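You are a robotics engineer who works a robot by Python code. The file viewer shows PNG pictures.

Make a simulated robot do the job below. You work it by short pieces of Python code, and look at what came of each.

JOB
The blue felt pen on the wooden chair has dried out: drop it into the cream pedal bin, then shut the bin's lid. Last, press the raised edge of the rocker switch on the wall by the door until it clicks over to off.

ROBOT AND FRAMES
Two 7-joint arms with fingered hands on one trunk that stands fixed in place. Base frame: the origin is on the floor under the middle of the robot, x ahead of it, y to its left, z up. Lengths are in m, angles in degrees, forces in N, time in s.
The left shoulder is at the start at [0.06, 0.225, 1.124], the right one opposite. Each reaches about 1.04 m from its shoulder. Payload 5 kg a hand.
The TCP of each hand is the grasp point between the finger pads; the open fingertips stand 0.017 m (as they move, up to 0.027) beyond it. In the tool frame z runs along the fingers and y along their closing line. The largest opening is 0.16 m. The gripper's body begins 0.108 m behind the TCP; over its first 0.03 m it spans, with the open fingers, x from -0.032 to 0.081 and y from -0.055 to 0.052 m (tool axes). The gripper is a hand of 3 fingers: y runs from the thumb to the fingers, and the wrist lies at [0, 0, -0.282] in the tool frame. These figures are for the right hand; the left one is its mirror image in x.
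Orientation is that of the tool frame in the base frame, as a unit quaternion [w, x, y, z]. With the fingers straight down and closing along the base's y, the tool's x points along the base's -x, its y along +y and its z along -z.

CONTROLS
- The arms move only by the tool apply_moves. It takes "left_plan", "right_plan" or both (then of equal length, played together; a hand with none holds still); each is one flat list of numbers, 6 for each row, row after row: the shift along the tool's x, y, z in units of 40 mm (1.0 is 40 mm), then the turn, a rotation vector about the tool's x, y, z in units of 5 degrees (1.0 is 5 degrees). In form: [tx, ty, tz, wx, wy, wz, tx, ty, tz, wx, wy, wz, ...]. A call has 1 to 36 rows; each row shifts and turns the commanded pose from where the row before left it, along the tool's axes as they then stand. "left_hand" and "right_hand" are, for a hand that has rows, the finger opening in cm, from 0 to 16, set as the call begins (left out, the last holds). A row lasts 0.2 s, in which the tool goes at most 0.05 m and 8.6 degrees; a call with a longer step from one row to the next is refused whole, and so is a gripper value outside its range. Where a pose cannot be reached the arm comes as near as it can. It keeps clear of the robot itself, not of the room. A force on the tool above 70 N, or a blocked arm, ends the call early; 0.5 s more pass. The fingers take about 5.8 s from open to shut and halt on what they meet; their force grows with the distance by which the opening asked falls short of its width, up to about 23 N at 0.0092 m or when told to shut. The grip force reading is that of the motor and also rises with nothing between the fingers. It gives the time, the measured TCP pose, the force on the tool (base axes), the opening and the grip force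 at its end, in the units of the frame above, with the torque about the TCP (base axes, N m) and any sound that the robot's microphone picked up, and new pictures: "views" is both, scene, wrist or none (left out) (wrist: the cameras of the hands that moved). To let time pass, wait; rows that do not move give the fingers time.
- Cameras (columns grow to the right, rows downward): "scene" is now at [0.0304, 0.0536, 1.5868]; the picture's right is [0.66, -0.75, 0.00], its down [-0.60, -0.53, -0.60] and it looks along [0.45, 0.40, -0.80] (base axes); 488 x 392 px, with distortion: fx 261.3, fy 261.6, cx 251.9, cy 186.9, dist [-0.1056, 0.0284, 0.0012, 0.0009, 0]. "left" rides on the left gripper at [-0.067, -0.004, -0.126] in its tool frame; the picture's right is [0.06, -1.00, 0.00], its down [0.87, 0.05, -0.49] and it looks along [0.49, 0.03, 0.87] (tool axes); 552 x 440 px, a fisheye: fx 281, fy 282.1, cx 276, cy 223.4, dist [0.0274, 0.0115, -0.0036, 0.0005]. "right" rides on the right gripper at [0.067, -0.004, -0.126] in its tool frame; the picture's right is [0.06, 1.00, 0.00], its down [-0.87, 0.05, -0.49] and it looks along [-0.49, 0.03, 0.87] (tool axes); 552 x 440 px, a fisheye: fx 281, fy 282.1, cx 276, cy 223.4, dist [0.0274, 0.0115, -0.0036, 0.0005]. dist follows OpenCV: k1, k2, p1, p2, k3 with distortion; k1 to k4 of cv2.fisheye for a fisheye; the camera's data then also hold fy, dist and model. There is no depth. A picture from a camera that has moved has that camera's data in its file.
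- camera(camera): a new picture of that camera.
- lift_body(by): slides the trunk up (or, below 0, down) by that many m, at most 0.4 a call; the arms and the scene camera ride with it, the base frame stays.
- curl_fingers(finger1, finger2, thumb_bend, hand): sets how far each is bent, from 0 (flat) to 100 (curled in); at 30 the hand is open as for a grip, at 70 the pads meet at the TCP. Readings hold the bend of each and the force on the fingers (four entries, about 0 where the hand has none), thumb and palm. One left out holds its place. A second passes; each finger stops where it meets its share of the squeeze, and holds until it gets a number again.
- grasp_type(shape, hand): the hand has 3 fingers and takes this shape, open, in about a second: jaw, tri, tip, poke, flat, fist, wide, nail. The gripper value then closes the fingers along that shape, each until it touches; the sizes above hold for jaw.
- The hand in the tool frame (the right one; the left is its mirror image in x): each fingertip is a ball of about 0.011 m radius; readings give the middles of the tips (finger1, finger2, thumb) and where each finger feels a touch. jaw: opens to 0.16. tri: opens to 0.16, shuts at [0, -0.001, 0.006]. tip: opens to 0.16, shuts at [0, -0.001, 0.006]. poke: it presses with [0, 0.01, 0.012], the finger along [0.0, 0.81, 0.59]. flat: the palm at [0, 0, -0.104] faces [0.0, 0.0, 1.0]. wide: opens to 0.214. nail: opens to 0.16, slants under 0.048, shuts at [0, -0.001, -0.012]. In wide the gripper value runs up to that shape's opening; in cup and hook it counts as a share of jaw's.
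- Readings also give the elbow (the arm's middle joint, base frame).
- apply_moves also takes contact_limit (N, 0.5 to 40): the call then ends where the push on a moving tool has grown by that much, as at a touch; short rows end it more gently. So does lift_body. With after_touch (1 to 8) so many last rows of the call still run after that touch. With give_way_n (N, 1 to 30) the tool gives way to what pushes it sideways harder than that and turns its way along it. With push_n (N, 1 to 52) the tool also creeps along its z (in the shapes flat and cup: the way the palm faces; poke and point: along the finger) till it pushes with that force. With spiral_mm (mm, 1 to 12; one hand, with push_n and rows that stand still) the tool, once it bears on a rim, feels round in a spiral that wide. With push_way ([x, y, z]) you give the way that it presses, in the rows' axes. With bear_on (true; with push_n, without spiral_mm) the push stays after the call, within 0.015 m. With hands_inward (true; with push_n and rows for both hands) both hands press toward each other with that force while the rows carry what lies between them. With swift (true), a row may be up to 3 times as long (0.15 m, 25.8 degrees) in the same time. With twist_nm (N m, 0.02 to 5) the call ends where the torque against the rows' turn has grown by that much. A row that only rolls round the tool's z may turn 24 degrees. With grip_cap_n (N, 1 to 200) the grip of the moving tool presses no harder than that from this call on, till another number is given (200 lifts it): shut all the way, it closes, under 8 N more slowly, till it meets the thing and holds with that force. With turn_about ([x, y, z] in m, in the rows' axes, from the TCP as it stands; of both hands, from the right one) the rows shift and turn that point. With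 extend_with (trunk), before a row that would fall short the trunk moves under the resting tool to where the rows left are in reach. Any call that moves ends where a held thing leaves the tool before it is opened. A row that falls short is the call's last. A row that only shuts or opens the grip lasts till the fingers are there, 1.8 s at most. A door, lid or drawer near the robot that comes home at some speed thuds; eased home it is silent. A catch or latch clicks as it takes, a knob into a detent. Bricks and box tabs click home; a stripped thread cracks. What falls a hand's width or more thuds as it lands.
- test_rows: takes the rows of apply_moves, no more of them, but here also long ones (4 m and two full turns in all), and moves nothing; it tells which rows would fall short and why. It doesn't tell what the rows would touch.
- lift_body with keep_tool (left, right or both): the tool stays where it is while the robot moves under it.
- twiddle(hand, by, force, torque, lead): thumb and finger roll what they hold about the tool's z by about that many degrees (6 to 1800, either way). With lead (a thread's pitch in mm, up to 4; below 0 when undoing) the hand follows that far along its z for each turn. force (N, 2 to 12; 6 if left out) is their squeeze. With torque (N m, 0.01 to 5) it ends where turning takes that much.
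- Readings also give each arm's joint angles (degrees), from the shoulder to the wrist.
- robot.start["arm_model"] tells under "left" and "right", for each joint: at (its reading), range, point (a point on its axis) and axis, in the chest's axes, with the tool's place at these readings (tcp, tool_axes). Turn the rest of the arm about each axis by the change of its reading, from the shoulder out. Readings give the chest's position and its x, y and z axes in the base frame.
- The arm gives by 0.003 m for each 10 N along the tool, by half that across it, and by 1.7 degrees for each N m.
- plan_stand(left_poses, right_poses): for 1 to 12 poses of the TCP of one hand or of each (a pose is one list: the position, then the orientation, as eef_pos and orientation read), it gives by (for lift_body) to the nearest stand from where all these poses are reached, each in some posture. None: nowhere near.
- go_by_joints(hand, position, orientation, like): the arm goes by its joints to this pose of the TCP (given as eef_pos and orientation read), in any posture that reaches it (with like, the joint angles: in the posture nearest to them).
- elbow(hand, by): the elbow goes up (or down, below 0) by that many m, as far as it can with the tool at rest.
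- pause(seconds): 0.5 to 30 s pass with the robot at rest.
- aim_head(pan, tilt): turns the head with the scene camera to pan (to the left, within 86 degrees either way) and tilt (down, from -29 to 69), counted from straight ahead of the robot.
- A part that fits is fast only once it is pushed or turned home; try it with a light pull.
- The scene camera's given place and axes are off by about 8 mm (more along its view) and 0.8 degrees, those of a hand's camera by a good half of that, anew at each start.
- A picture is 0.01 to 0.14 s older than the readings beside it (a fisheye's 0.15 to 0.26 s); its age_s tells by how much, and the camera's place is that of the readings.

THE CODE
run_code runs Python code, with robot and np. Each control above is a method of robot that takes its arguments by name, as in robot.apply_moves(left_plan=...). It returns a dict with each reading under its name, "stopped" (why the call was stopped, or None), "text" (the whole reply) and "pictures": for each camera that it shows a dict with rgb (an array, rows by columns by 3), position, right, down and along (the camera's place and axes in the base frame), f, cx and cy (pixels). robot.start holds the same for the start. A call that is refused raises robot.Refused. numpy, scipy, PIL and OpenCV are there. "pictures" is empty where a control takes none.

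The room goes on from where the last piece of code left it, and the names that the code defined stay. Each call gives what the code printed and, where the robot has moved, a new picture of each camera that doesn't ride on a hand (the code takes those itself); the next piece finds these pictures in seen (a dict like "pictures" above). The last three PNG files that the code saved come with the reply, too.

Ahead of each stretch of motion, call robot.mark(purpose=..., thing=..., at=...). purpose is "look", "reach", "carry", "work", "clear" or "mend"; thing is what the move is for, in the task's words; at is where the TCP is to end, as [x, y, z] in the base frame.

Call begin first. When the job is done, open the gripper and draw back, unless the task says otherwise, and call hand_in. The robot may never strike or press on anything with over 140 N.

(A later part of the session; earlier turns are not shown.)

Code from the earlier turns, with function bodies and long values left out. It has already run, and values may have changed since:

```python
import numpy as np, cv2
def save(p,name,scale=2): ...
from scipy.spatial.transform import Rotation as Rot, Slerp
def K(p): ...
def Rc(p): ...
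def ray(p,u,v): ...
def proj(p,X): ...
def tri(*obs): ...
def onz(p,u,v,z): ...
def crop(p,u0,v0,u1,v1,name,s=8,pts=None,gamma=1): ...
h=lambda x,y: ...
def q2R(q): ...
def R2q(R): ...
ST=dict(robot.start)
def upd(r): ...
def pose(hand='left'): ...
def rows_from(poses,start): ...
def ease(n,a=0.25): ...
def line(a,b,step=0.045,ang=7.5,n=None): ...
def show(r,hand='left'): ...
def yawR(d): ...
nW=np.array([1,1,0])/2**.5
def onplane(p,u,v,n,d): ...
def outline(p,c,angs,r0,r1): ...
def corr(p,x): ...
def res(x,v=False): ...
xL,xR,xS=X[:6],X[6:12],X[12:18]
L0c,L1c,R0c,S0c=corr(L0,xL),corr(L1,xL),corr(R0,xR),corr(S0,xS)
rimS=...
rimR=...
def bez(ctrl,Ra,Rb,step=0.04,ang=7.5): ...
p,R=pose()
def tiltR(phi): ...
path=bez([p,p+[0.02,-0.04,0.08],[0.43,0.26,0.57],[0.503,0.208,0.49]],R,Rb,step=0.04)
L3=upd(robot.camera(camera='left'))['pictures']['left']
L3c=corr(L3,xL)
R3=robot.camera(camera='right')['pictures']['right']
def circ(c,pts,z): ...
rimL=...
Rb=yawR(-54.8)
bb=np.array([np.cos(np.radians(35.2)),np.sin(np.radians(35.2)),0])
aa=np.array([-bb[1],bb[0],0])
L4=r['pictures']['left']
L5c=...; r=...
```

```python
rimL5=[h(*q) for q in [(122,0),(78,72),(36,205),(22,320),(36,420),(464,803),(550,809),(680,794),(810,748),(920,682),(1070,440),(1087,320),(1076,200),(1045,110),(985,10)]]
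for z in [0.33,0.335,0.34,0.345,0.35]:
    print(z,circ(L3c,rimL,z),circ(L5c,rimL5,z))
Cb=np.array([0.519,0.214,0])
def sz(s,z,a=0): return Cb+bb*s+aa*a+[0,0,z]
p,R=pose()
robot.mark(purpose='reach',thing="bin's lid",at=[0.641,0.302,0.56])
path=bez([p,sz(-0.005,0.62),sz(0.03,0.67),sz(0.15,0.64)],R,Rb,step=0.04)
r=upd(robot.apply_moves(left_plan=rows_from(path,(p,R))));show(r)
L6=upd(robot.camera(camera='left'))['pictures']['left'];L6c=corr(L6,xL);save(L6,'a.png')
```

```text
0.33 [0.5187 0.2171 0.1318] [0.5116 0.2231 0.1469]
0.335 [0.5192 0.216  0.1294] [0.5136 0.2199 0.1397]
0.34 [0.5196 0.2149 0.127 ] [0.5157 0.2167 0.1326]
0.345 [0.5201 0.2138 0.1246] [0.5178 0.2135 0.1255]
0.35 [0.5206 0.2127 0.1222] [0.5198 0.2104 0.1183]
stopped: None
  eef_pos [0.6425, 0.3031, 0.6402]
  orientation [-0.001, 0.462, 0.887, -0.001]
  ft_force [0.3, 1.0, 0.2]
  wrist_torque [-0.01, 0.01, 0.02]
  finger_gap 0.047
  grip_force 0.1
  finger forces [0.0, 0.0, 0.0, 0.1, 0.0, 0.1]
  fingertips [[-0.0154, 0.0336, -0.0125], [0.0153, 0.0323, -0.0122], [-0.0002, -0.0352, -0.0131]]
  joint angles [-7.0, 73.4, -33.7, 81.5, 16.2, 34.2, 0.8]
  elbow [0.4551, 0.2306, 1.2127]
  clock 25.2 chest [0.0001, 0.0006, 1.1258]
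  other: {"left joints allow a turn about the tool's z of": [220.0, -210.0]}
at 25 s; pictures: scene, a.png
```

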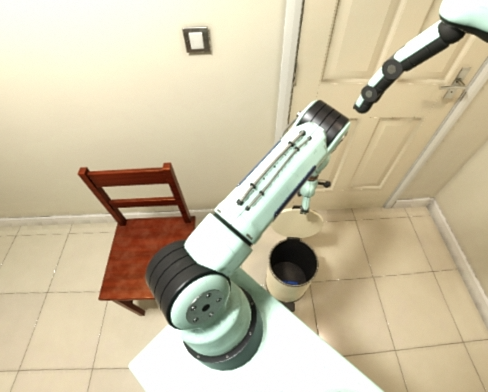

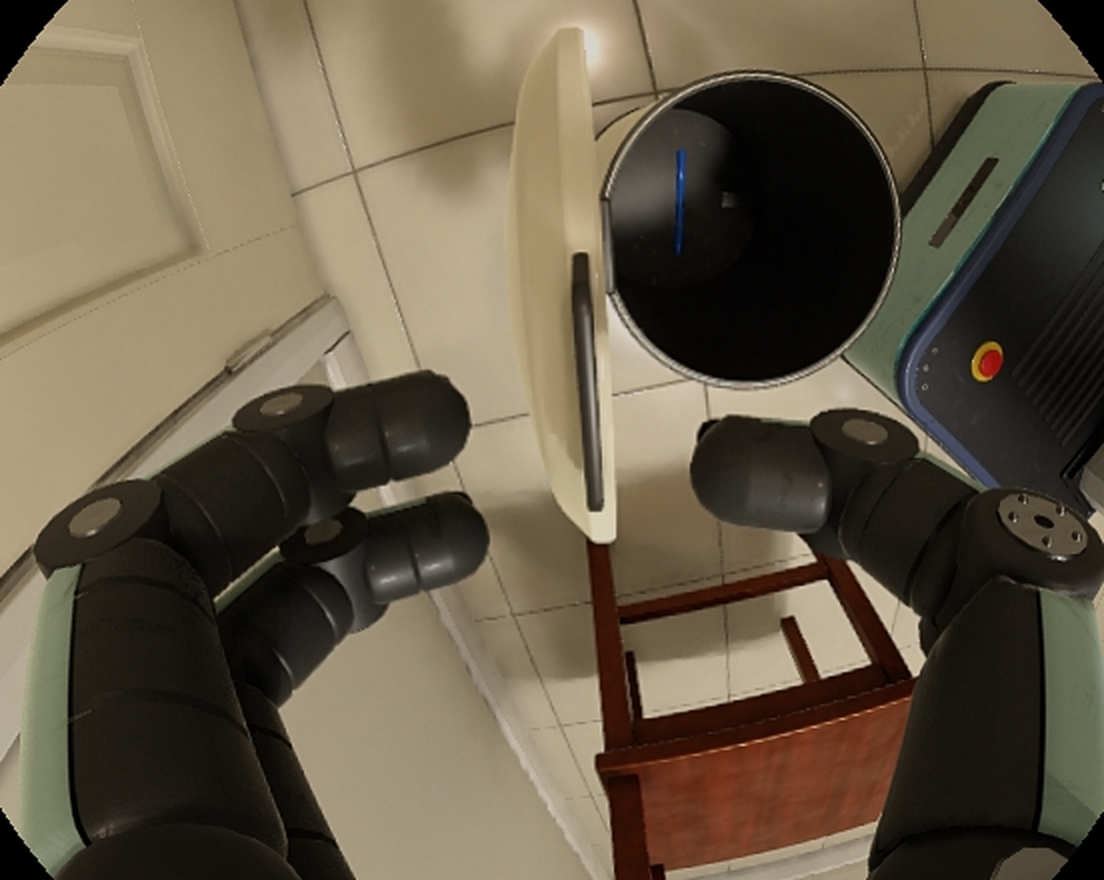

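```python
Cb=np.array([0.519,0.2135,0])
def loc(X): X=np.array(X)-Cb; return np.array([X@bb,X@aa,X[2]])
crop(L6,240,110,330,285,'a.png',6,gamma=.7)
crop(L6,240,0,330,160,'b.png',6)
for o in [[(L6c,*h(580,254)),(S0c,308.7,207.5),(R0c,337,188.7)],[(L6c,*h(596,510)),(S0c,292,206.5),(R0c,355.5,178.5)],[(L6c,*h(603,199)),(L3c,*h(268,250)),(L5c,*h(8,452))],[(L6c,*h(609,293)),(L3c,*h(298,383))]]:
    X,e=tri(*o);print(loc(X),e)
for z in [0.59,0.6,0.61,0.62]:
    print(z,loc(onz(L6c,*h(580,254),z)),loc(onz(L6c,*h(581,264),z)),loc(onz(L6c,*h(596,510),z)))
rimL6=[h(*q) for q in [(604,190),(630,130),(680,88),(750,69),(820,87),(875,140),(901,225),(885,305),(840,360),(750,389),(690,379),(635,338)]]
print(circ(L6c,rimL6,0.346))
```

```text
[ 0.1516 -0.0315  0.5908] [0.005  0.0043 0.0007]
[0.147  0.0461 0.5983] [0.0014 0.0015 0.0021]
[ 0.1218 -0.0307  0.3556] [0.0019 0.0011 0.002 ]
[0.1195 0.0356 0.3584] [0.0012 0.0012]
0.59 [ 0.1495 -0.0359  0.59  ] [ 0.1493 -0.0329  0.59  ] [0.1472 0.0537 0.59  ]
0.6 [ 0.1499 -0.0376  0.6   ] [ 0.1498 -0.0349  0.6   ] [0.1477 0.0464 0.6   ]
0.61 [ 0.1503 -0.0394  0.61  ] [ 0.1502 -0.0368  0.61  ] [0.1483 0.0391 0.61  ]
0.62 [ 0.1508 -0.0412  0.62  ] [ 0.1506 -0.0388  0.62  ] [0.1489 0.0319 0.62  ]
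[0.522  0.2132 0.1238]
at 25 s; pictures: a.png, b.png
```

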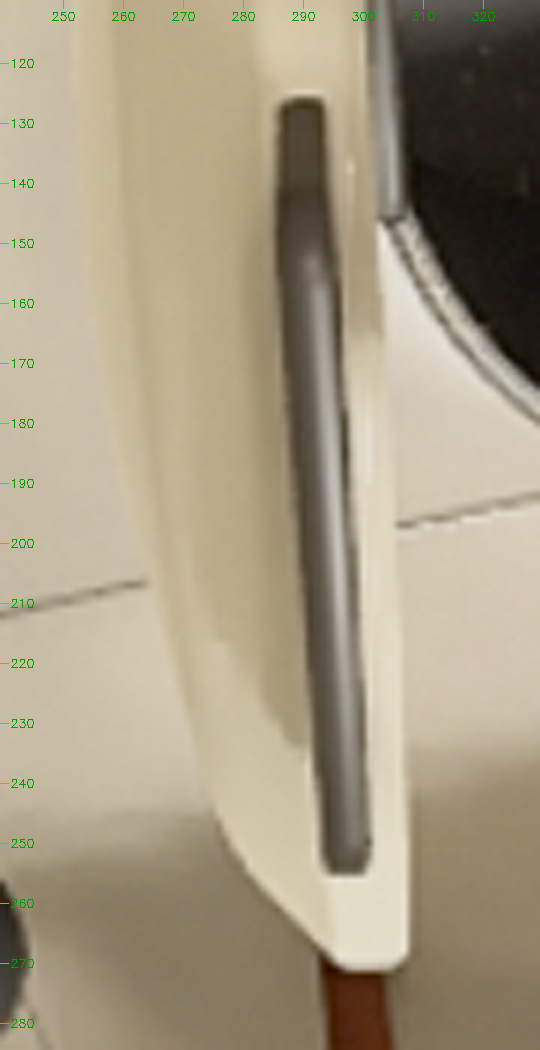

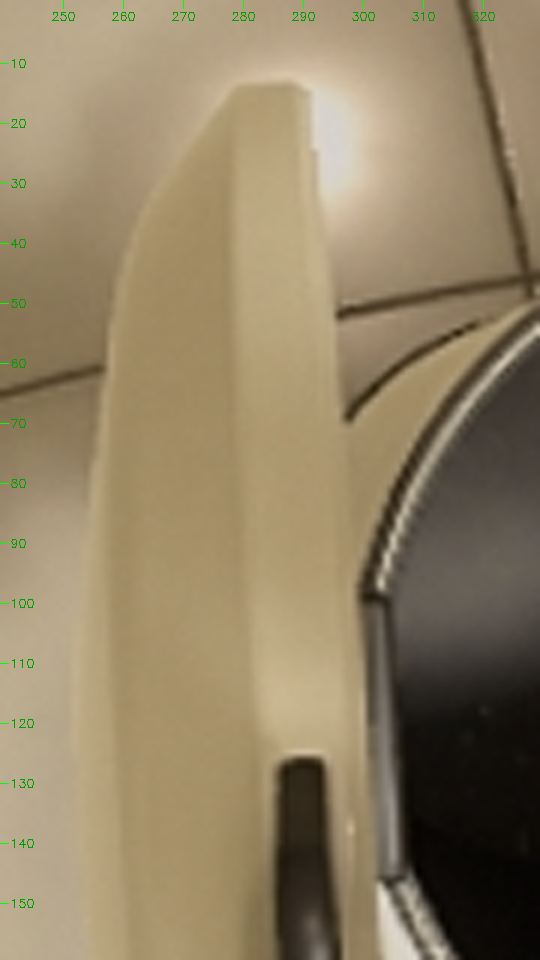

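```python
o=loc(L6c['position']);ds=[]
for q in [(285,13),(302,271)]:
    d=ray(L6c,*q)[1];d=np.array([d@aa,d[2]]);ds.append(d/np.linalg.norm(d))
half=np.arccos(ds[0]@ds[1])/2;mid=(ds[0]+ds[1]);mid/=np.linalg.norm(mid)
for Rl in [0.12,0.124,0.128]: print(Rl,o[1:]+mid*Rl/np.sin(half))
print([loc(onz(L6c,*q,0.598)) for q in [(305,195),(286,170)]],[loc(onz(L6c,*q,0.615)) for q in [(290,200),(298.5,200)]])
Hs,Hz=0.124,0.350
TH=np.array([0,-0.0352,-0.0125])
def lidpose(th,rho,mu,phi,lean=0):
    t=np.radians(th);s=Hs-rho*np.cos(t)+mu*np.sin(t);z=Hz+rho*np.sin(t)+mu*np.cos(t)
    R=tiltR(phi)*Rot.from_euler('y',-lean,degrees=True)
    return sz(s,z,0.001)-R.apply(TH),R
print(loc(lidpose(91,0.243,-0.0145,0)[0]))
for PH,LE in [(48,0),(48,10),(48,20),(48,30),(40,0),(40,15)]:
    pa=[lidpose(th,0.243 if th>10 else 0.266,-0.0145,PH*(91-th)/91,LE*(91-th)/91) for th in np.linspace(91,0,12)]
    pa.append((pa[-1][0]-bb*0.02,pa[-1][1]))
    print(PH,LE,'wrist',pa[-1][0]+pa[-1][1].apply([0,0,-.282]),robot.test_rows(left_plan=rows_from(pa,pose()))['text'].split('\n')[0])
```

```text
0.12 [-0.0007  0.4856]
0.124 [0.0014 0.4767]
0.128 [0.0036 0.4678]
[array([0.1423, 0.0042, 0.598 ]), array([ 0.1531, -0.0122,  0.598 ])] [array([ 0.152 , -0.0009,  0.615 ]), array([ 0.1475, -0.0007,  0.615 ])]
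[0.1489 0.001  0.5807]
48 0 wrist [0.2416 0.0191 0.542 ] left hand would fall short: row 11, 12, 13 (row 11: joint 2 at its end (1 is at the shoulder); short by 0.005 m and 1.0 degrees; the last pose is in reach with the trunk moved by -0.1 m; with extend_with the robot looks for a place from which the rows are in reach)
48 10 wrist [0.2171 0.0591 0.5392] left hand would fall short: row 12, 13 (row 12: joint 2 at its end (1 is at the shoulder); short by 0.037 m and 5.0 degrees; the last pose is in reach with the trunk moved by -0.1 m; with extend_with the robot looks for a place from which the rows are in reach)
48 20 wrist [0.1984 0.1013 0.5311] left hand would fall short: row 12, 13 (row 12: joint 2 at its end (1 is at the shoulder); short by 0.036 m and 5.0 degrees; the last pose is in reach with the trunk moved by -0.1 m; with extend_with the robot looks for a place from which the rows are in reach)
48 30 wrist [0.1859 0.1446 0.5178] left hand would fall short: row 12, 13 (row 12: joint 2 at its end (1 is at the shoulder); short by 0.031 m and 4.0 degrees; the last pose is in reach with the trunk moved by -0.1 m; with extend_with the robot looks for a place from which the rows are in reach)
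40 0 wrist [0.2665 0.0366 0.5646] left hand would fall short: row 12, 13 (row 12: joint 2 at its end (1 is at the shoulder); short by 0.019 m and 2.0 degrees; the last pose is in reach with the trunk moved by -0.05 m; with extend_with the robot looks for a place from which the rows are in reach)
40 15 wrist [0.2311 0.097  0.5575] left hand would fall short: row 12, 13 (row 12: joint 2 at its end (1 is at the shoulder); short by 0.013 m and 1.0 degrees; the last pose is in reach with the trunk moved by -0.05 m; with extend_with the robot looks for a place from which the rows are in reach)
at 25 s; pictures: scene
```

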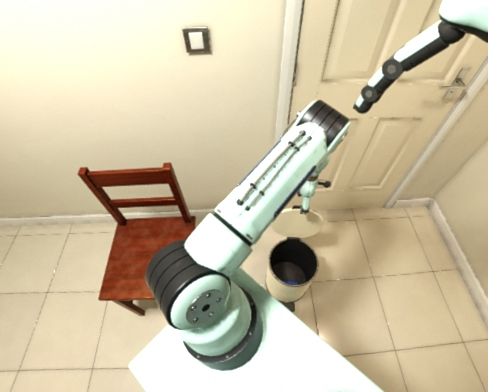

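```python
robot.mark(purpose='reach',thing="bin's lid",at=[0.642,0.303,0.578])
r=upd(robot.lift_body(by=-0.062));show(r)
L7=upd(robot.camera(camera='left'))['pictures']['left'];L7c=corr(L7,xL);save(L7,'a.png')
print(loc(pose()[0]))
for PH,LE in [(48,0),(48,15),(45,0),(45,15),(42,0),(42,15),(38,0)]:
    pa=[lidpose(th,0.243 if th>10 else 0.266,-0.0145,PH*(91-th)/91,LE*(91-th)/91) for th in np.linspace(91,0,12)]
    pa.append((pa[-1][0]-bb*0.015,pa[-1][1]))
    print(PH,LE,robot.test_rows(left_plan=rows_from(pa,pose()))['text'].split('\n')[0])
```

```text
stopped: None
  eef_pos [0.6422, 0.3024, 0.5777]
  orientation [-0.001, 0.462, 0.887, 0.0]
  ft_force [0.4, 1.1, 0.0]
  wrist_torque [0.01, -0.01, 0.02]
  finger_gap 0.047
  grip_force 0.0
  finger forces [0.1, 0.1, 0.0, 0.0, 0.0, 0.0]
  fingertips [[-0.0154, 0.0336, -0.0125], [0.0153, 0.0323, -0.0122], [-0.0002, -0.0352, -0.0131]]
  joint angles [-7.1, 73.3, -33.8, 81.8, 16.6, 33.9, 0.7]
  elbow [0.4549, 0.2274, 1.1541]
  clock 26.5 chest [-0.0008, 0.0001, 1.0624]
  other: {}
[0.1519 0.0016 0.5777]
48 0 left hand would fall short: row 12, 13 (row 12: joint 2 at its end (1 is at the shoulder); short by 0.004 m and 1.0 degrees; the last pose is in reach with the trunk moved by -0.05 m; with extend_with the robot looks for a place from which the rows are in reach)
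48 15 left hand would fall short: row 13 (row 13: joint 2 at its end (1 is at the shoulder); short by 0.01 m and 0.0 degrees; the last pose is in reach with the trunk moved by -0.05 m; with extend_with the robot looks for a place from which the rows are in reach)
45 0 every row is in reach
45 15 every row is in reach
42 0 every row is in reach
42 15 every row is in reach
38 0 every row is in reach
at 27 s; pictures: scene, a.png
```

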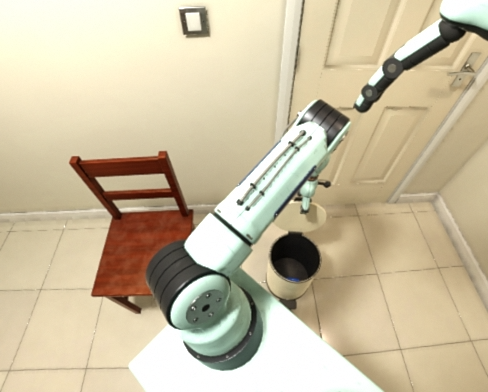

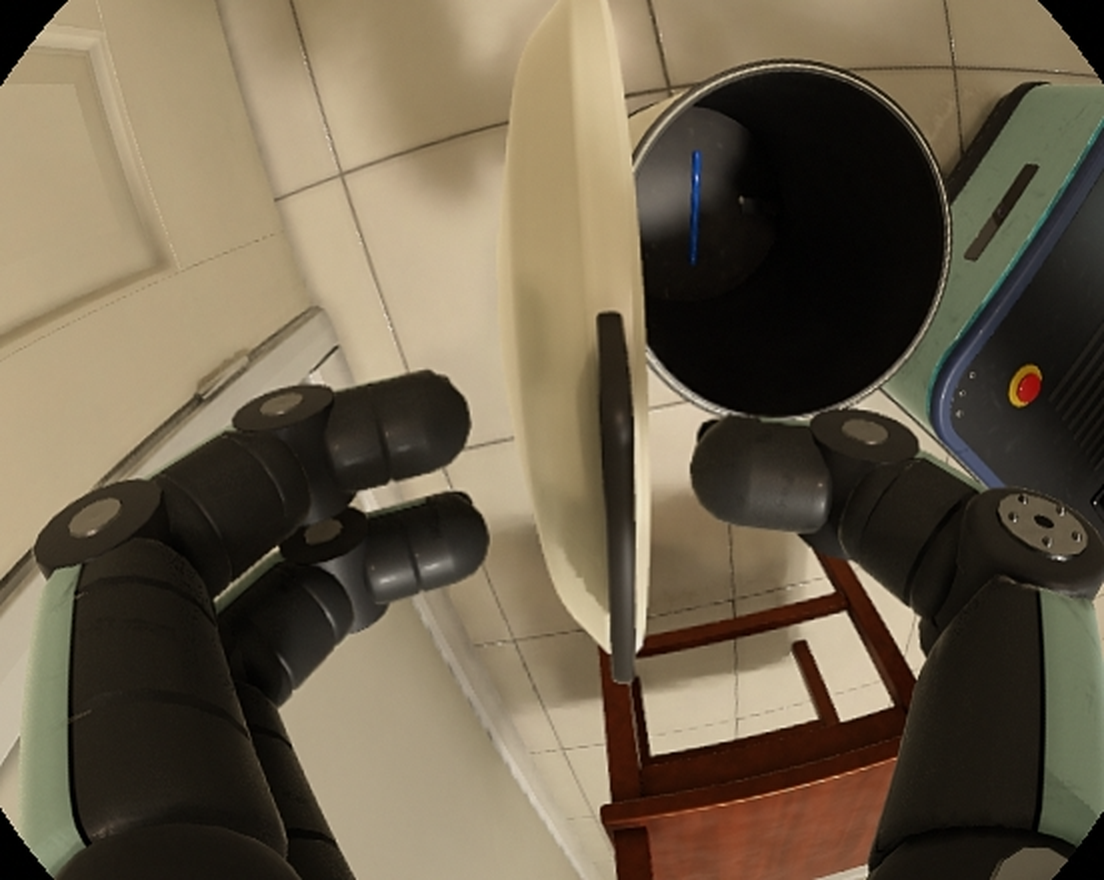

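```python
S7=seen['scene']
for o in [[(L6c,289.7,125.5),(L7c,*h(609,312))],[(L6c,297,255.3),(L7c,*h(623,684))],[(L6c,290.5,150),(L7c,*h(616,425))]]:
    X,e=tri(*o);print(loc(X),e)
PH=45
def lp(th,rho=0.243): return lidpose(th,rho,-0.0145,PH*(91-th)/91)
robot.mark(purpose='work',thing="bin's lid",at=[float(x) for x in lp(0,0.266)[0]])
pa=[lp(th) for th in np.linspace(90,74,9)]
r=upd(robot.apply_moves(left_plan=rows_from(pa,pose()),contact_limit=4));show(r)
L8=upd(robot.camera(camera='left'))['pictures']['left'];L8c=corr(L8,xL);save(L8,'a.png')
```

```text
[ 0.1498 -0.0416  0.6168] [0.0009 0.0009]
[0.1484 0.0296 0.6235] [0.0012 0.0012]
[ 0.1509 -0.034   0.6355] [0.0007 0.0007]
stopped: None
  eef_pos [0.5831, 0.2599, 0.5718]
  orientation [0.032, 0.46, 0.885, 0.064]
  ft_force [0.8, -1.1, -0.2]
  wrist_torque [-0.05, 0.03, 0.0]
  finger_gap 0.0472
  grip_force 0.0
  finger forces [0.1, 0.0, 0.0, 0.0, 0.1, 0.1]
  fingertips [[-0.0154, 0.0336, -0.0125], [0.0153, 0.0323, -0.0122], [-0.0002, -0.0352, -0.0131]]
  joint angles [-13.3, 69.8, -29.7, 102.5, 26.7, 6.2, 7.9]
  elbow [0.4416, 0.1955, 1.19]
  clock 29.9 chest [-0.0006, -0.0, 1.0624]
  other: {"left joints allow a turn about the tool's z of": [270.0, -210.0]}
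at 30 s; pictures: scene, a.png
```

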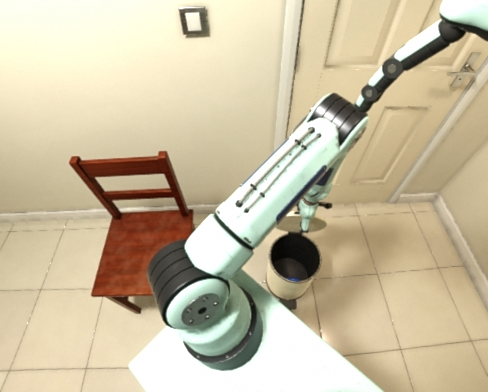

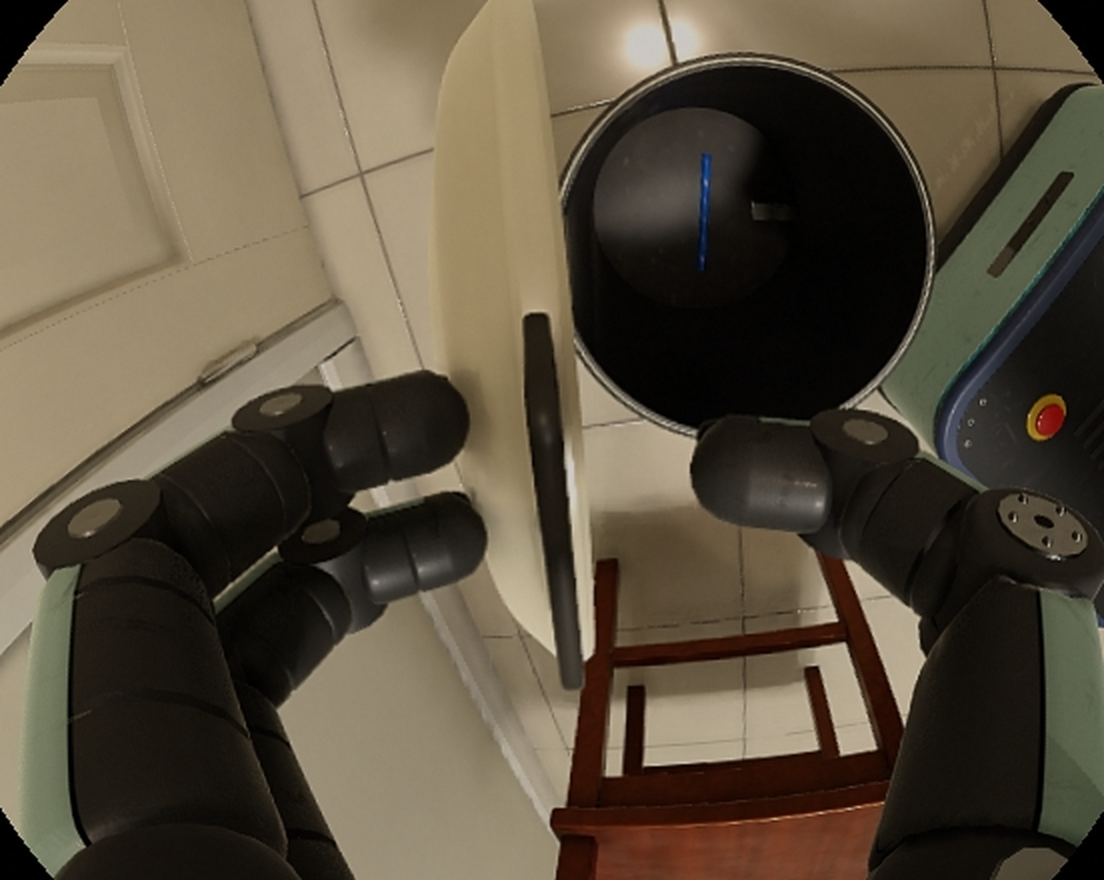

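```python
e=ease(14)
pa=[lp(74-(74-20)*s,0.243+0.009*s) for s in e]
r=upd(robot.apply_moves(left_plan=rows_from(pa,pose())));show(r)
L9=upd(robot.camera(camera='left'))['pictures']['left'];L9c=corr(L9,xL);save(L9,'a.png')
p,R=pose();print(loc(p),loc(pa[-1][0]),loc(p+R.apply(TH)))
```

```text
stopped: None
  eef_pos [0.453, 0.1664, 0.4314]
  orientation [0.138, 0.436, 0.847, 0.27]
  ft_force [-1.6, -0.8, -0.1]
  wrist_torque [-0.02, -0.01, 0.0]
  finger_gap 0.0472
  grip_force 0.0
  finger forces [0.0, 0.1, 0.0, 0.0, 1.4, 0.0]
  fingertips [[-0.0154, 0.0336, -0.0125], [0.0153, 0.0323, -0.0122], [-0.0002, -0.0352, -0.0131]]
  joint angles [-26.4, 102.3, -16.7, 109.3, 60.5, -57.7, 41.2]
  elbow [0.4103, 0.032, 1.0031]
  clock 33.2 chest [-0.0005, 0.0002, 1.0623]
  other: {'left_touch': [None, None, [-0.0008, -0.0247, -0.0157]], "left joints allow a turn about the tool's z of": [260.0, -190.0]}
[-0.0811 -0.0004  0.4314] [-0.0818  0.001   0.4326] [-0.117  -0.0006  0.4213]
at 33 s; pictures: scene, a.png
```

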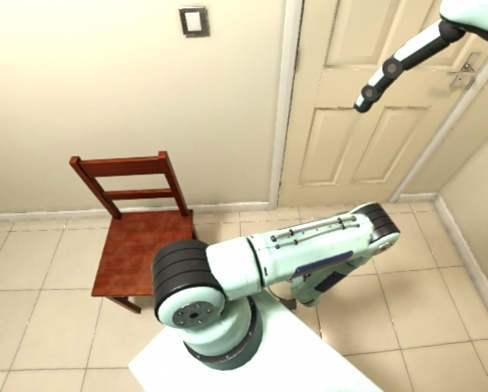

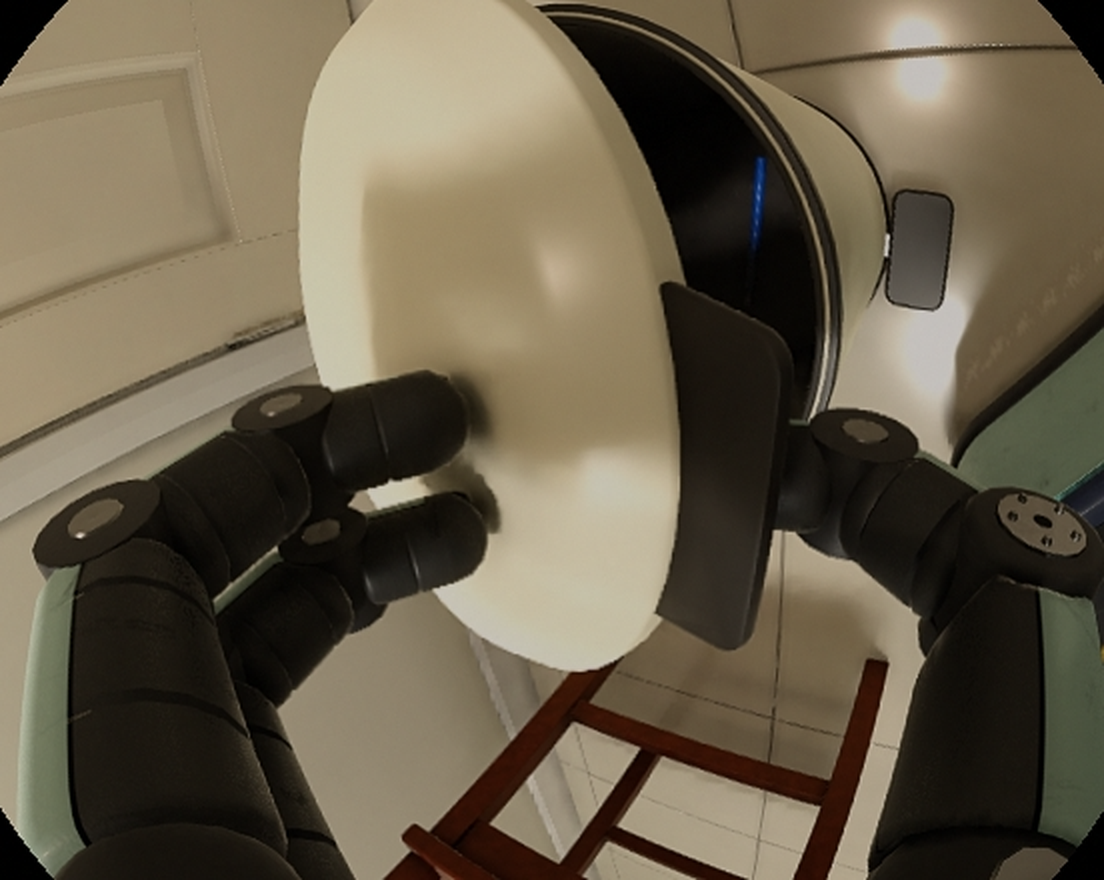

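```python
t=np.radians(20);m=bb*np.sin(t)+np.array([0,0,np.cos(t)]);u=-bb*np.cos(t)+np.array([0,0,np.sin(t)]);H=sz(Hs,Hz)
for mu in [0.003,0.006,0.009]:
    print(mu,[np.array([(onplane(L9c,*h(*q),m,H@m+mu)-H)@u,(onplane(L9c,*h(*q),m,H@m+mu)-H)@aa]) for q in [(660,285),(680,450),(658,610),(778,370),(768,500),(742,635)]])
print([loc(onz(L9c,*h(*q),0.344)) for q in [(843,320),(840,365),(830,405)]],circ(L9c,[h(*q) for q in [(550,4),(640,19),(725,62),(790,140),(830,230),(843,320),(830,405)]],0.344))
def endarc(rho1,th1=-0.3,n=10):
    return [lp(20-(20-th1)*s,0.252+(rho1-0.252)*min(1,s/0.75)) for s in ease(n,0.35)]
pa=endarc(0.269)
pb=[(pa[-1][0]-bb*0.018,pa[-1][1]),(pa[-1][0]-bb*0.03+[0,0,0.02],pa[-1][1]),(pa[-1][0]-bb*0.03+[0,0,0.08],pa[-1][1])]
print(robot.test_rows(left_plan=rows_from(pa+pb,pose()))['text'])
print(loc(pa[-1][0]+pa[-1][1].apply(TH)),loc(pa[-1][0]+pa[-1][1].apply([0,0.033,-0.0123])))
```

```text
0.003 [array([ 0.2412, -0.0418]), array([ 0.2479, -0.0106]), array([0.2452, 0.0358]), array([ 0.2677, -0.0335]), array([ 0.2695, -0.0101]), array([0.2701, 0.024 ])]
0.006 [array([ 0.2442, -0.0428]), array([ 0.2506, -0.0129]), array([0.248 , 0.0315]), array([ 0.2696, -0.0349]), array([ 0.2713, -0.0124]), array([0.2719, 0.0202])]
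0.009 [array([ 0.2471, -0.0438]), array([ 0.2533, -0.0152]), array([0.2508, 0.0273]), array([ 0.2715, -0.0362]), array([ 0.2731, -0.0148]), array([0.2736, 0.0165])]
[array([-0.1252, -0.0162,  0.344 ]), array([-0.1263, -0.001 ,  0.344 ]), array([-0.1252,  0.0138,  0.344 ])] [0.5175 0.2122 0.1241]
every row is in reach
left fingertips at the last pose, as now bent (base frame): [[0.423, 0.13, 0.463], [0.406, 0.155, 0.463], [0.375, 0.114, 0.416]]
[-0.1449  0.001   0.3341] [-0.0967  0.001   0.3823]
at 33 s; pictures: scene
```

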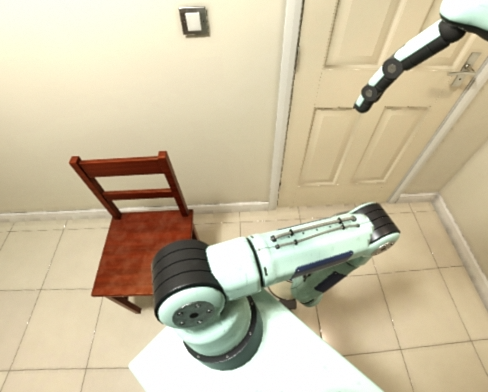

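```python
pa=endarc(0.268,0.4,10)
r=upd(robot.apply_moves(left_plan=rows_from(pa,pose()),contact_limit=5));show(r)
L10=upd(robot.camera(camera='left'))['pictures']['left'];L10c=corr(L10,xL);save(L10,'a.png')
p,R=pose();print(loc(p),loc(pa[-1][0]),loc(p+R.apply(TH)))
```

```text
stopped: stopped in row 10 (left hand): the force on the tool changed by as much as was asked; the commanded pose now lies on the row's line, as far along as the tool got
  eef_pos [0.4299, 0.1516, 0.3579]
  orientation [0.176, 0.425, 0.821, 0.338]
  ft_force [0.1, 0.3, 0.3]
  wrist_torque [0.16, -0.17, -0.04]
  finger_gap 0.0466
  grip_force 4.4
  finger forces [2.1, 2.2, 0.1, 0.0, 4.3, 0.1]
  fingertips [[-0.0157, 0.032, -0.0128], [0.015, 0.0321, -0.013], [0.0001, -0.0362, -0.0119]]
  joint angles [-24.9, 118.2, -12.4, 93.2, 74.9, -72.3, 39.8]
  elbow [0.3656, 0.0205, 0.8998]
  clock 37.4 chest [-0.0005, 0.0005, 1.0619]
  other: {'left_touch': [[-0.0091, 0.0255, -0.0025], [0.0089, 0.0252, -0.0023], [0.0005, -0.0291, -0.0207]], "left joints allow a turn about the tool's z of": [210.0, -150.0], 'stopped in row 10 (left hand)': "the force on the tool changed by as much as was asked; the commanded pose now lies on the row's line, as far along as the tool got"}
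[-0.1085  0.0008  0.3579] [-0.1103  0.001   0.3533] [-0.1423  0.0007  0.342 ]
at 37 s; pictures: scene, a.png
```

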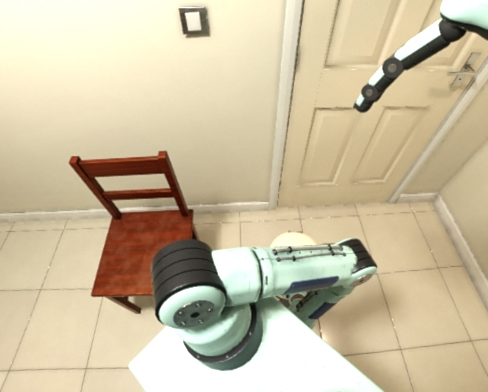

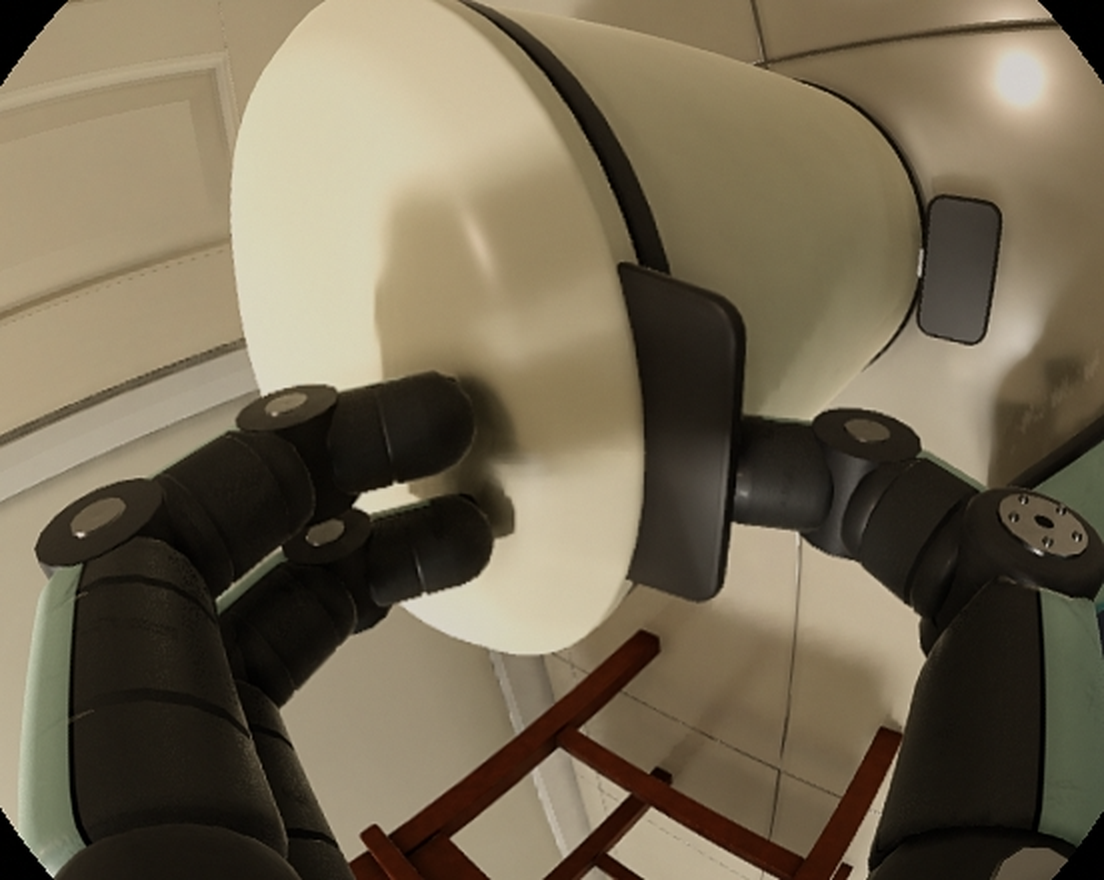

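```python
p,R=pose()
pb=[(p-bb*d+[0,0,z],Rot.from_rotvec(aa*np.radians(k))*R) for d,z,k in [(0.002,-0.001,0),(0.007,-0.002,0),(0.014,-0.002,0),(0.023,-0.001,0),(0.031,0.004,0),(0.036,0.015,0),(0.037,0.035,0),(0.035,0.065,0),(0.03,0.10,0)]]
print(robot.test_rows(left_plan=rows_from(pb,pose()))['text'])
S7c=corr(S7,xS)
for c,qs in ((S0c,[(10,450),(400,436),(530,431)]),):
    print([onz(c,*h(*q),0)@nW for q in qs])
crop(S7,165,0,225,50,'a.png',14)
print(onplane(S0c,196,40,nW,1.0),onplane(S7c,193.5,22.5,nW,1.0))
```

```text
every row is in reach
left fingertips at the last pose, as now bent (base frame): [[0.424, 0.13, 0.49], [0.407, 0.155, 0.49], [0.376, 0.115, 0.441]]
[np.float64(0.9954730602204258), np.float64(0.989309642927191), np.float64(0.9846914852691947)]
[0.596  0.8182 1.1818] [0.5967 0.8175 1.1787]
at 37 s; pictures: scene, a.png
```

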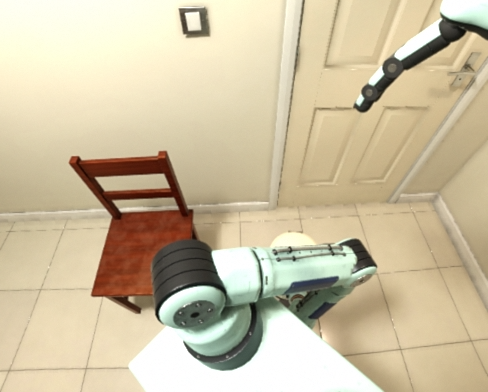

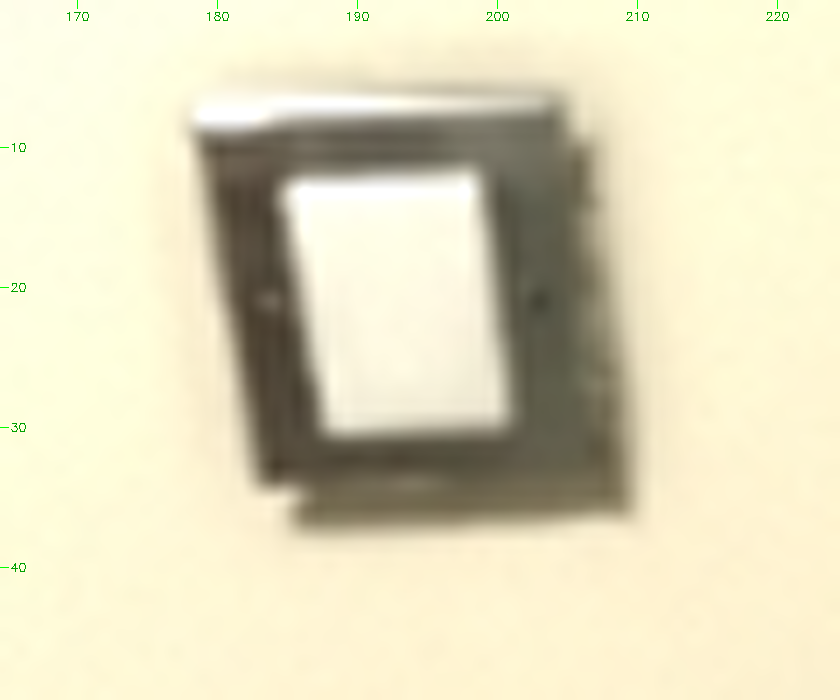

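```python
robot.mark(purpose='clear',thing="bin's lid",at=[float(x) for x in pb[-1][0]])
r=upd(robot.apply_moves(left_plan=rows_from(pb[:6],pose()),left_hand=5.2));show(r)
L11=upd(robot.camera(camera='left'))['pictures']['left'];L11c=corr(L11,xL);save(L11,'a.png')
p,R=pose();print(loc(p),[loc(p+R.apply(t)) for t in ST['left_fingertips']])
```

```text
stopped: None
  eef_pos [0.3987, 0.1308, 0.3743]
  orientation [0.174, 0.426, 0.822, 0.336]
  ft_force [0.4, -0.9, 0.0]
  wrist_torque [0.01, 0.0, 0.01]
  finger_gap 0.0503
  grip_force 0.0
  finger forces [0.0, 0.0, 0.0, 0.0, 0.0, 0.1]
  fingertips [[-0.0155, 0.0357, -0.0089], [0.0151, 0.0364, -0.0088], [0.0002, -0.0371, -0.0106]]
  joint angles [-17.8, 116.6, -4.1, 97.4, 76.3, -86.4, 40.1]
  elbow [0.3863, 0.0579, 0.896]
  clock 39.0 chest [-0.0006, 0.0002, 1.0621]
  other: {"left joints allow a turn about the tool's z of": [210.0, -140.0]}
[-0.146   0.0018  0.3743] [array([-0.1267, -0.0137,  0.4057]), array([-0.1262,  0.0169,  0.4061]), array([-0.1799,  0.002 ,  0.3559])]
at 39 s; pictures: scene, a.png
```

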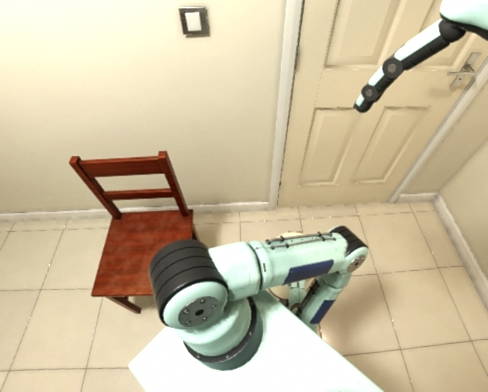

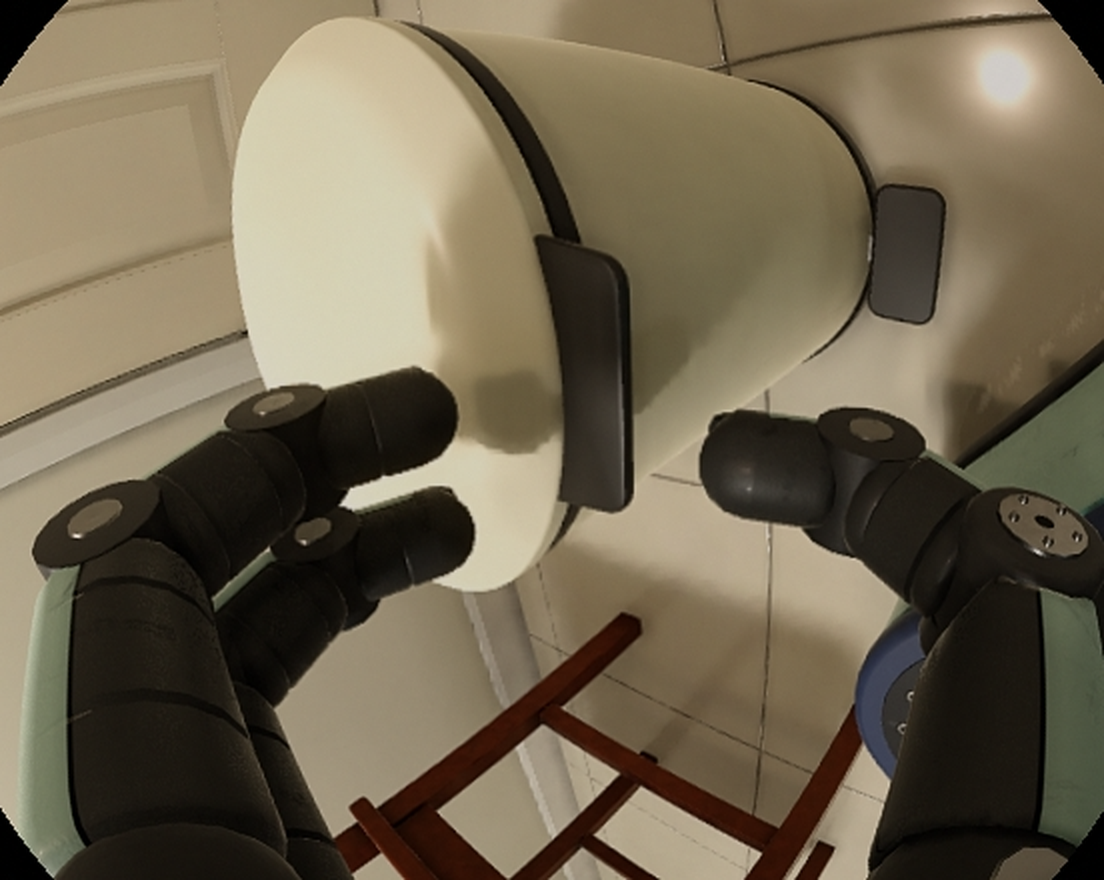

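```python
nW=np.array([np.cos(np.radians(45.2)),np.sin(np.radians(45.2)),0]);tW=np.array([-nW[1],nW[0],0])
def W(n,t,z): return nW*n+tW*t+[0,0,z]
def wl(X): X=np.array(X); return np.array([X@nW,X@tW,X[2]])
def wallR(phi): return Rot.from_rotvec(-tW*np.radians(phi))*yawR(45.2-90)
sw=wl(onplane(S0c,196,40,nW,0.995));print(sw)
p,R=pose()
for phi in [70,80,90]:
    path=bez([p,p+[0,0,0.2],W(0.95,-0.12,0.70),W(0.88,sw[1],1.185)],R,wallR(phi),step=0.046)
    wr=np.array([a+b.apply([0,0,-.282]) for a,b in path])
    print(phi,len(path),np.linalg.norm(wr-[0.06,0.225,1.062],axis=1).min(),max(a@nW for a,b in path))
    print(robot.test_rows(left_plan=rows_from(path+[(W(0.99,sw[1],1.185),wallR(phi))],(p,R)))['text'])
print(np.array([loc(a) for a,b in path[:10]]))
```

```text
[0.995  0.1528 1.1842]
70 30 0.3806004907683746 0.8858717735798641
every row is in reach
left fingertips at the last pose, as now bent (base frame): [[0.605, 0.805, 1.218], [0.584, 0.826, 1.218], [0.575, 0.796, 1.15]]
80 30 0.381824665354381 0.8858717735798641
every row is in reach
left fingertips at the last pose, as now bent (base frame): [[0.601, 0.8, 1.218], [0.579, 0.821, 1.218], [0.58, 0.8, 1.147]]
90 30 0.38527759395967687 0.8858717735798641
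every row is in reach
left fingertips at the last pose, as now bent (base frame): [[0.595, 0.795, 1.217], [0.574, 0.817, 1.217], [0.583, 0.804, 1.144]]
[[-0.1457  0.0018  0.3818]
 [-0.144   0.0024  0.3952]
 [-0.1388  0.0041  0.4139]
 [-0.1282  0.0076  0.4368]
 [-0.1112  0.0134  0.4626]
 [-0.0877  0.022   0.4905]
 [-0.058   0.0335  0.52  ]
 [-0.0259  0.0467  0.5488]
 [ 0.0065  0.0611  0.5765]
 [ 0.0389  0.0764  0.6037]]
at 39 s; pictures: scene
```

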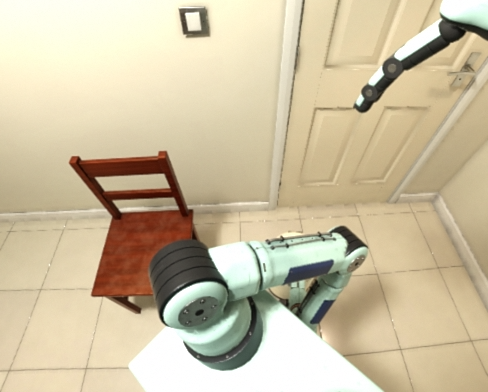

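```python
Rs=wallR(80)
path=bez([p,p+[0,0,0.2],W(0.92,-0.10,0.70),W(0.89,sw[1],1.19)],R,Rs,step=0.046)
robot.mark(purpose='reach',thing='rocker switch',at=[float(x) for x in W(0.975,sw[1],1.19)])
r=upd(robot.apply_moves(left_plan=rows_from(path,(p,R))));show(r)
L12=upd(robot.camera(camera='left'))['pictures']['left'];L12c=corr(L12,xL);save(L12,'a.png')
print(wl(pose()[0]))
```

```text
stopped: None
  eef_pos [0.5207, 0.7428, 1.1867]
  orientation [0.246, 0.295, 0.709, 0.591]
  ft_force [0.2, -0.1, 0.8]
  wrist_torque [-0.01, 0.0, -0.01]
  finger_gap 0.0503
  grip_force 0.0
  finger forces [0.1, 0.0, 0.1, 0.1, 0.1, 0.1]
  fingertips [[-0.0155, 0.0357, -0.0089], [0.0151, 0.0364, -0.0088], [0.0002, -0.0371, -0.0106]]
  joint angles [-18.8, -3.5, -59.0, 119.1, 19.5, -37.0, -16.5]
  elbow [0.0666, 0.3931, 1.429]
  clock 45.5 chest [-0.0005, 0.0003, 1.0625]
  other: {"left joints allow a turn about the tool's z of": [160.0, -270.0]}
[0.894  0.1539 1.1867]
at 45 s; pictures: scene, a.png
```

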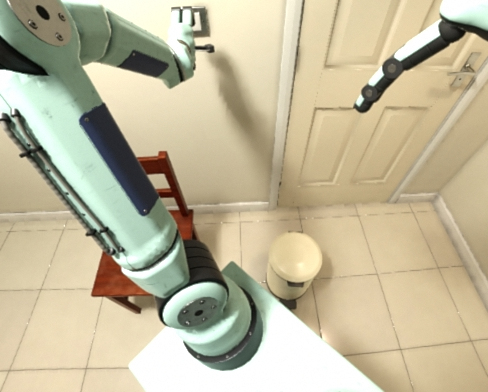

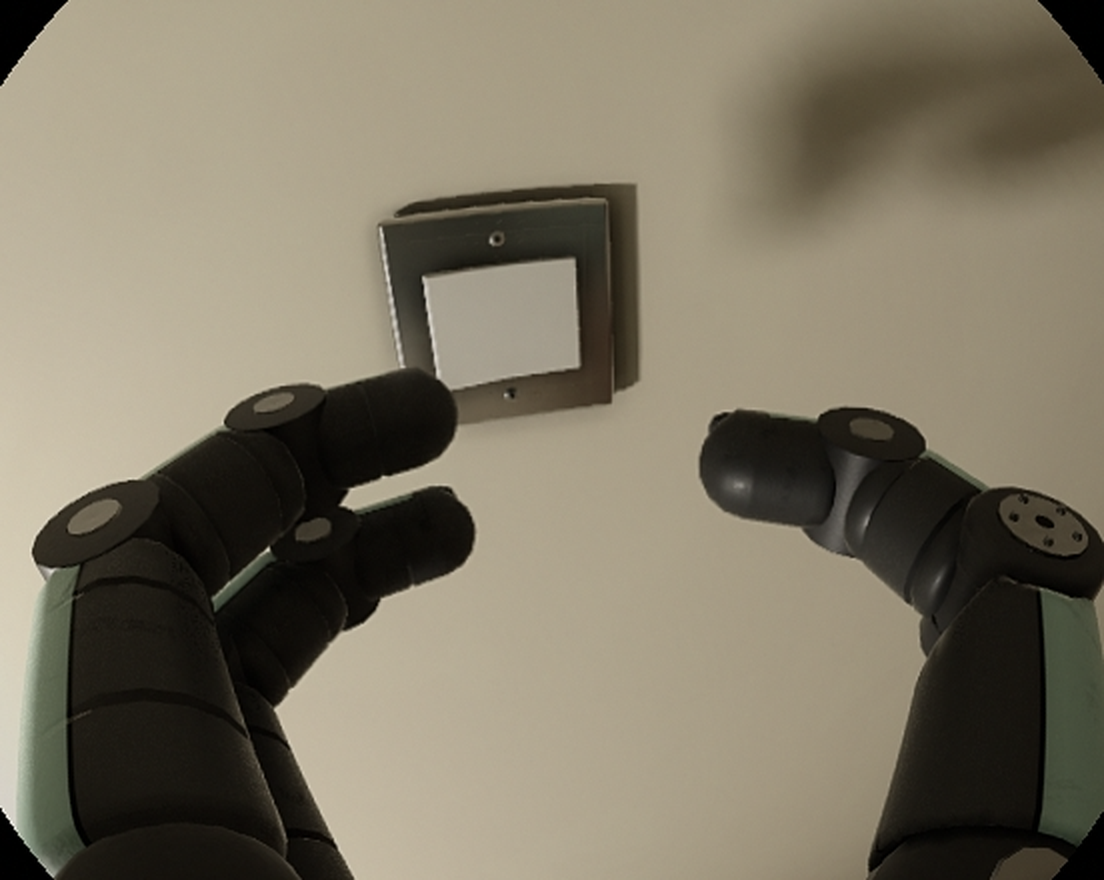

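```python
def avg(c,n=6):
    ps=[robot.camera(camera=c)['pictures'][c] for _ in range(n)]
    q=dict(ps[-1]);q['rgb']=np.mean([np.asarray(x['rgb'],float) for x in ps],0);return q
L12=avg('left',4);L12c=corr(L12,xL)
crop(L12,180,85,325,220,'a.png',8)
print(wl(L12c['position']))
for nm,l,s0,s7 in [('plate TR',h(381,224),(207,27),(204.5,7.7)),('plate BR',h(607,202),(209.3,50.7),(207.6,33.5)),('plate BL',h(612,403),(186,52),(182.7,34.5)),('rock TR',h(424,277),(201.4,31.5),(198.8,12)),('rock BR',h(575,258),(203.7,47.6),(201,30.2)),('rock BL',h(580,366),(190.8,48.7),(187.6,30.7))]:
    X,e=tri((L12c,*l),(S0c,*s0),(S7c,*s7));print(nm,wl(X),e)
```

```text
[0.7818 0.0893 1.2105]
plate TR [0.9702 0.1059 1.2332] [0.0019 0.0017 0.0019]
plate BR [0.9446 0.1042 1.1649] [0.0021 0.0026 0.0023]
plate BL [0.9939 0.1934 1.1469] [0.0054 0.0028 0.0027]
rock TR [0.9695 0.1255 1.2211] [0.0021 0.0014 0.0012]
rock BR [0.958  0.1239 1.1714] [0.0036 0.0017 0.0032]
rock BL [0.9812 0.1713 1.1633] [0.0062 0.003  0.0032]
at 45 s; pictures: a.png
```

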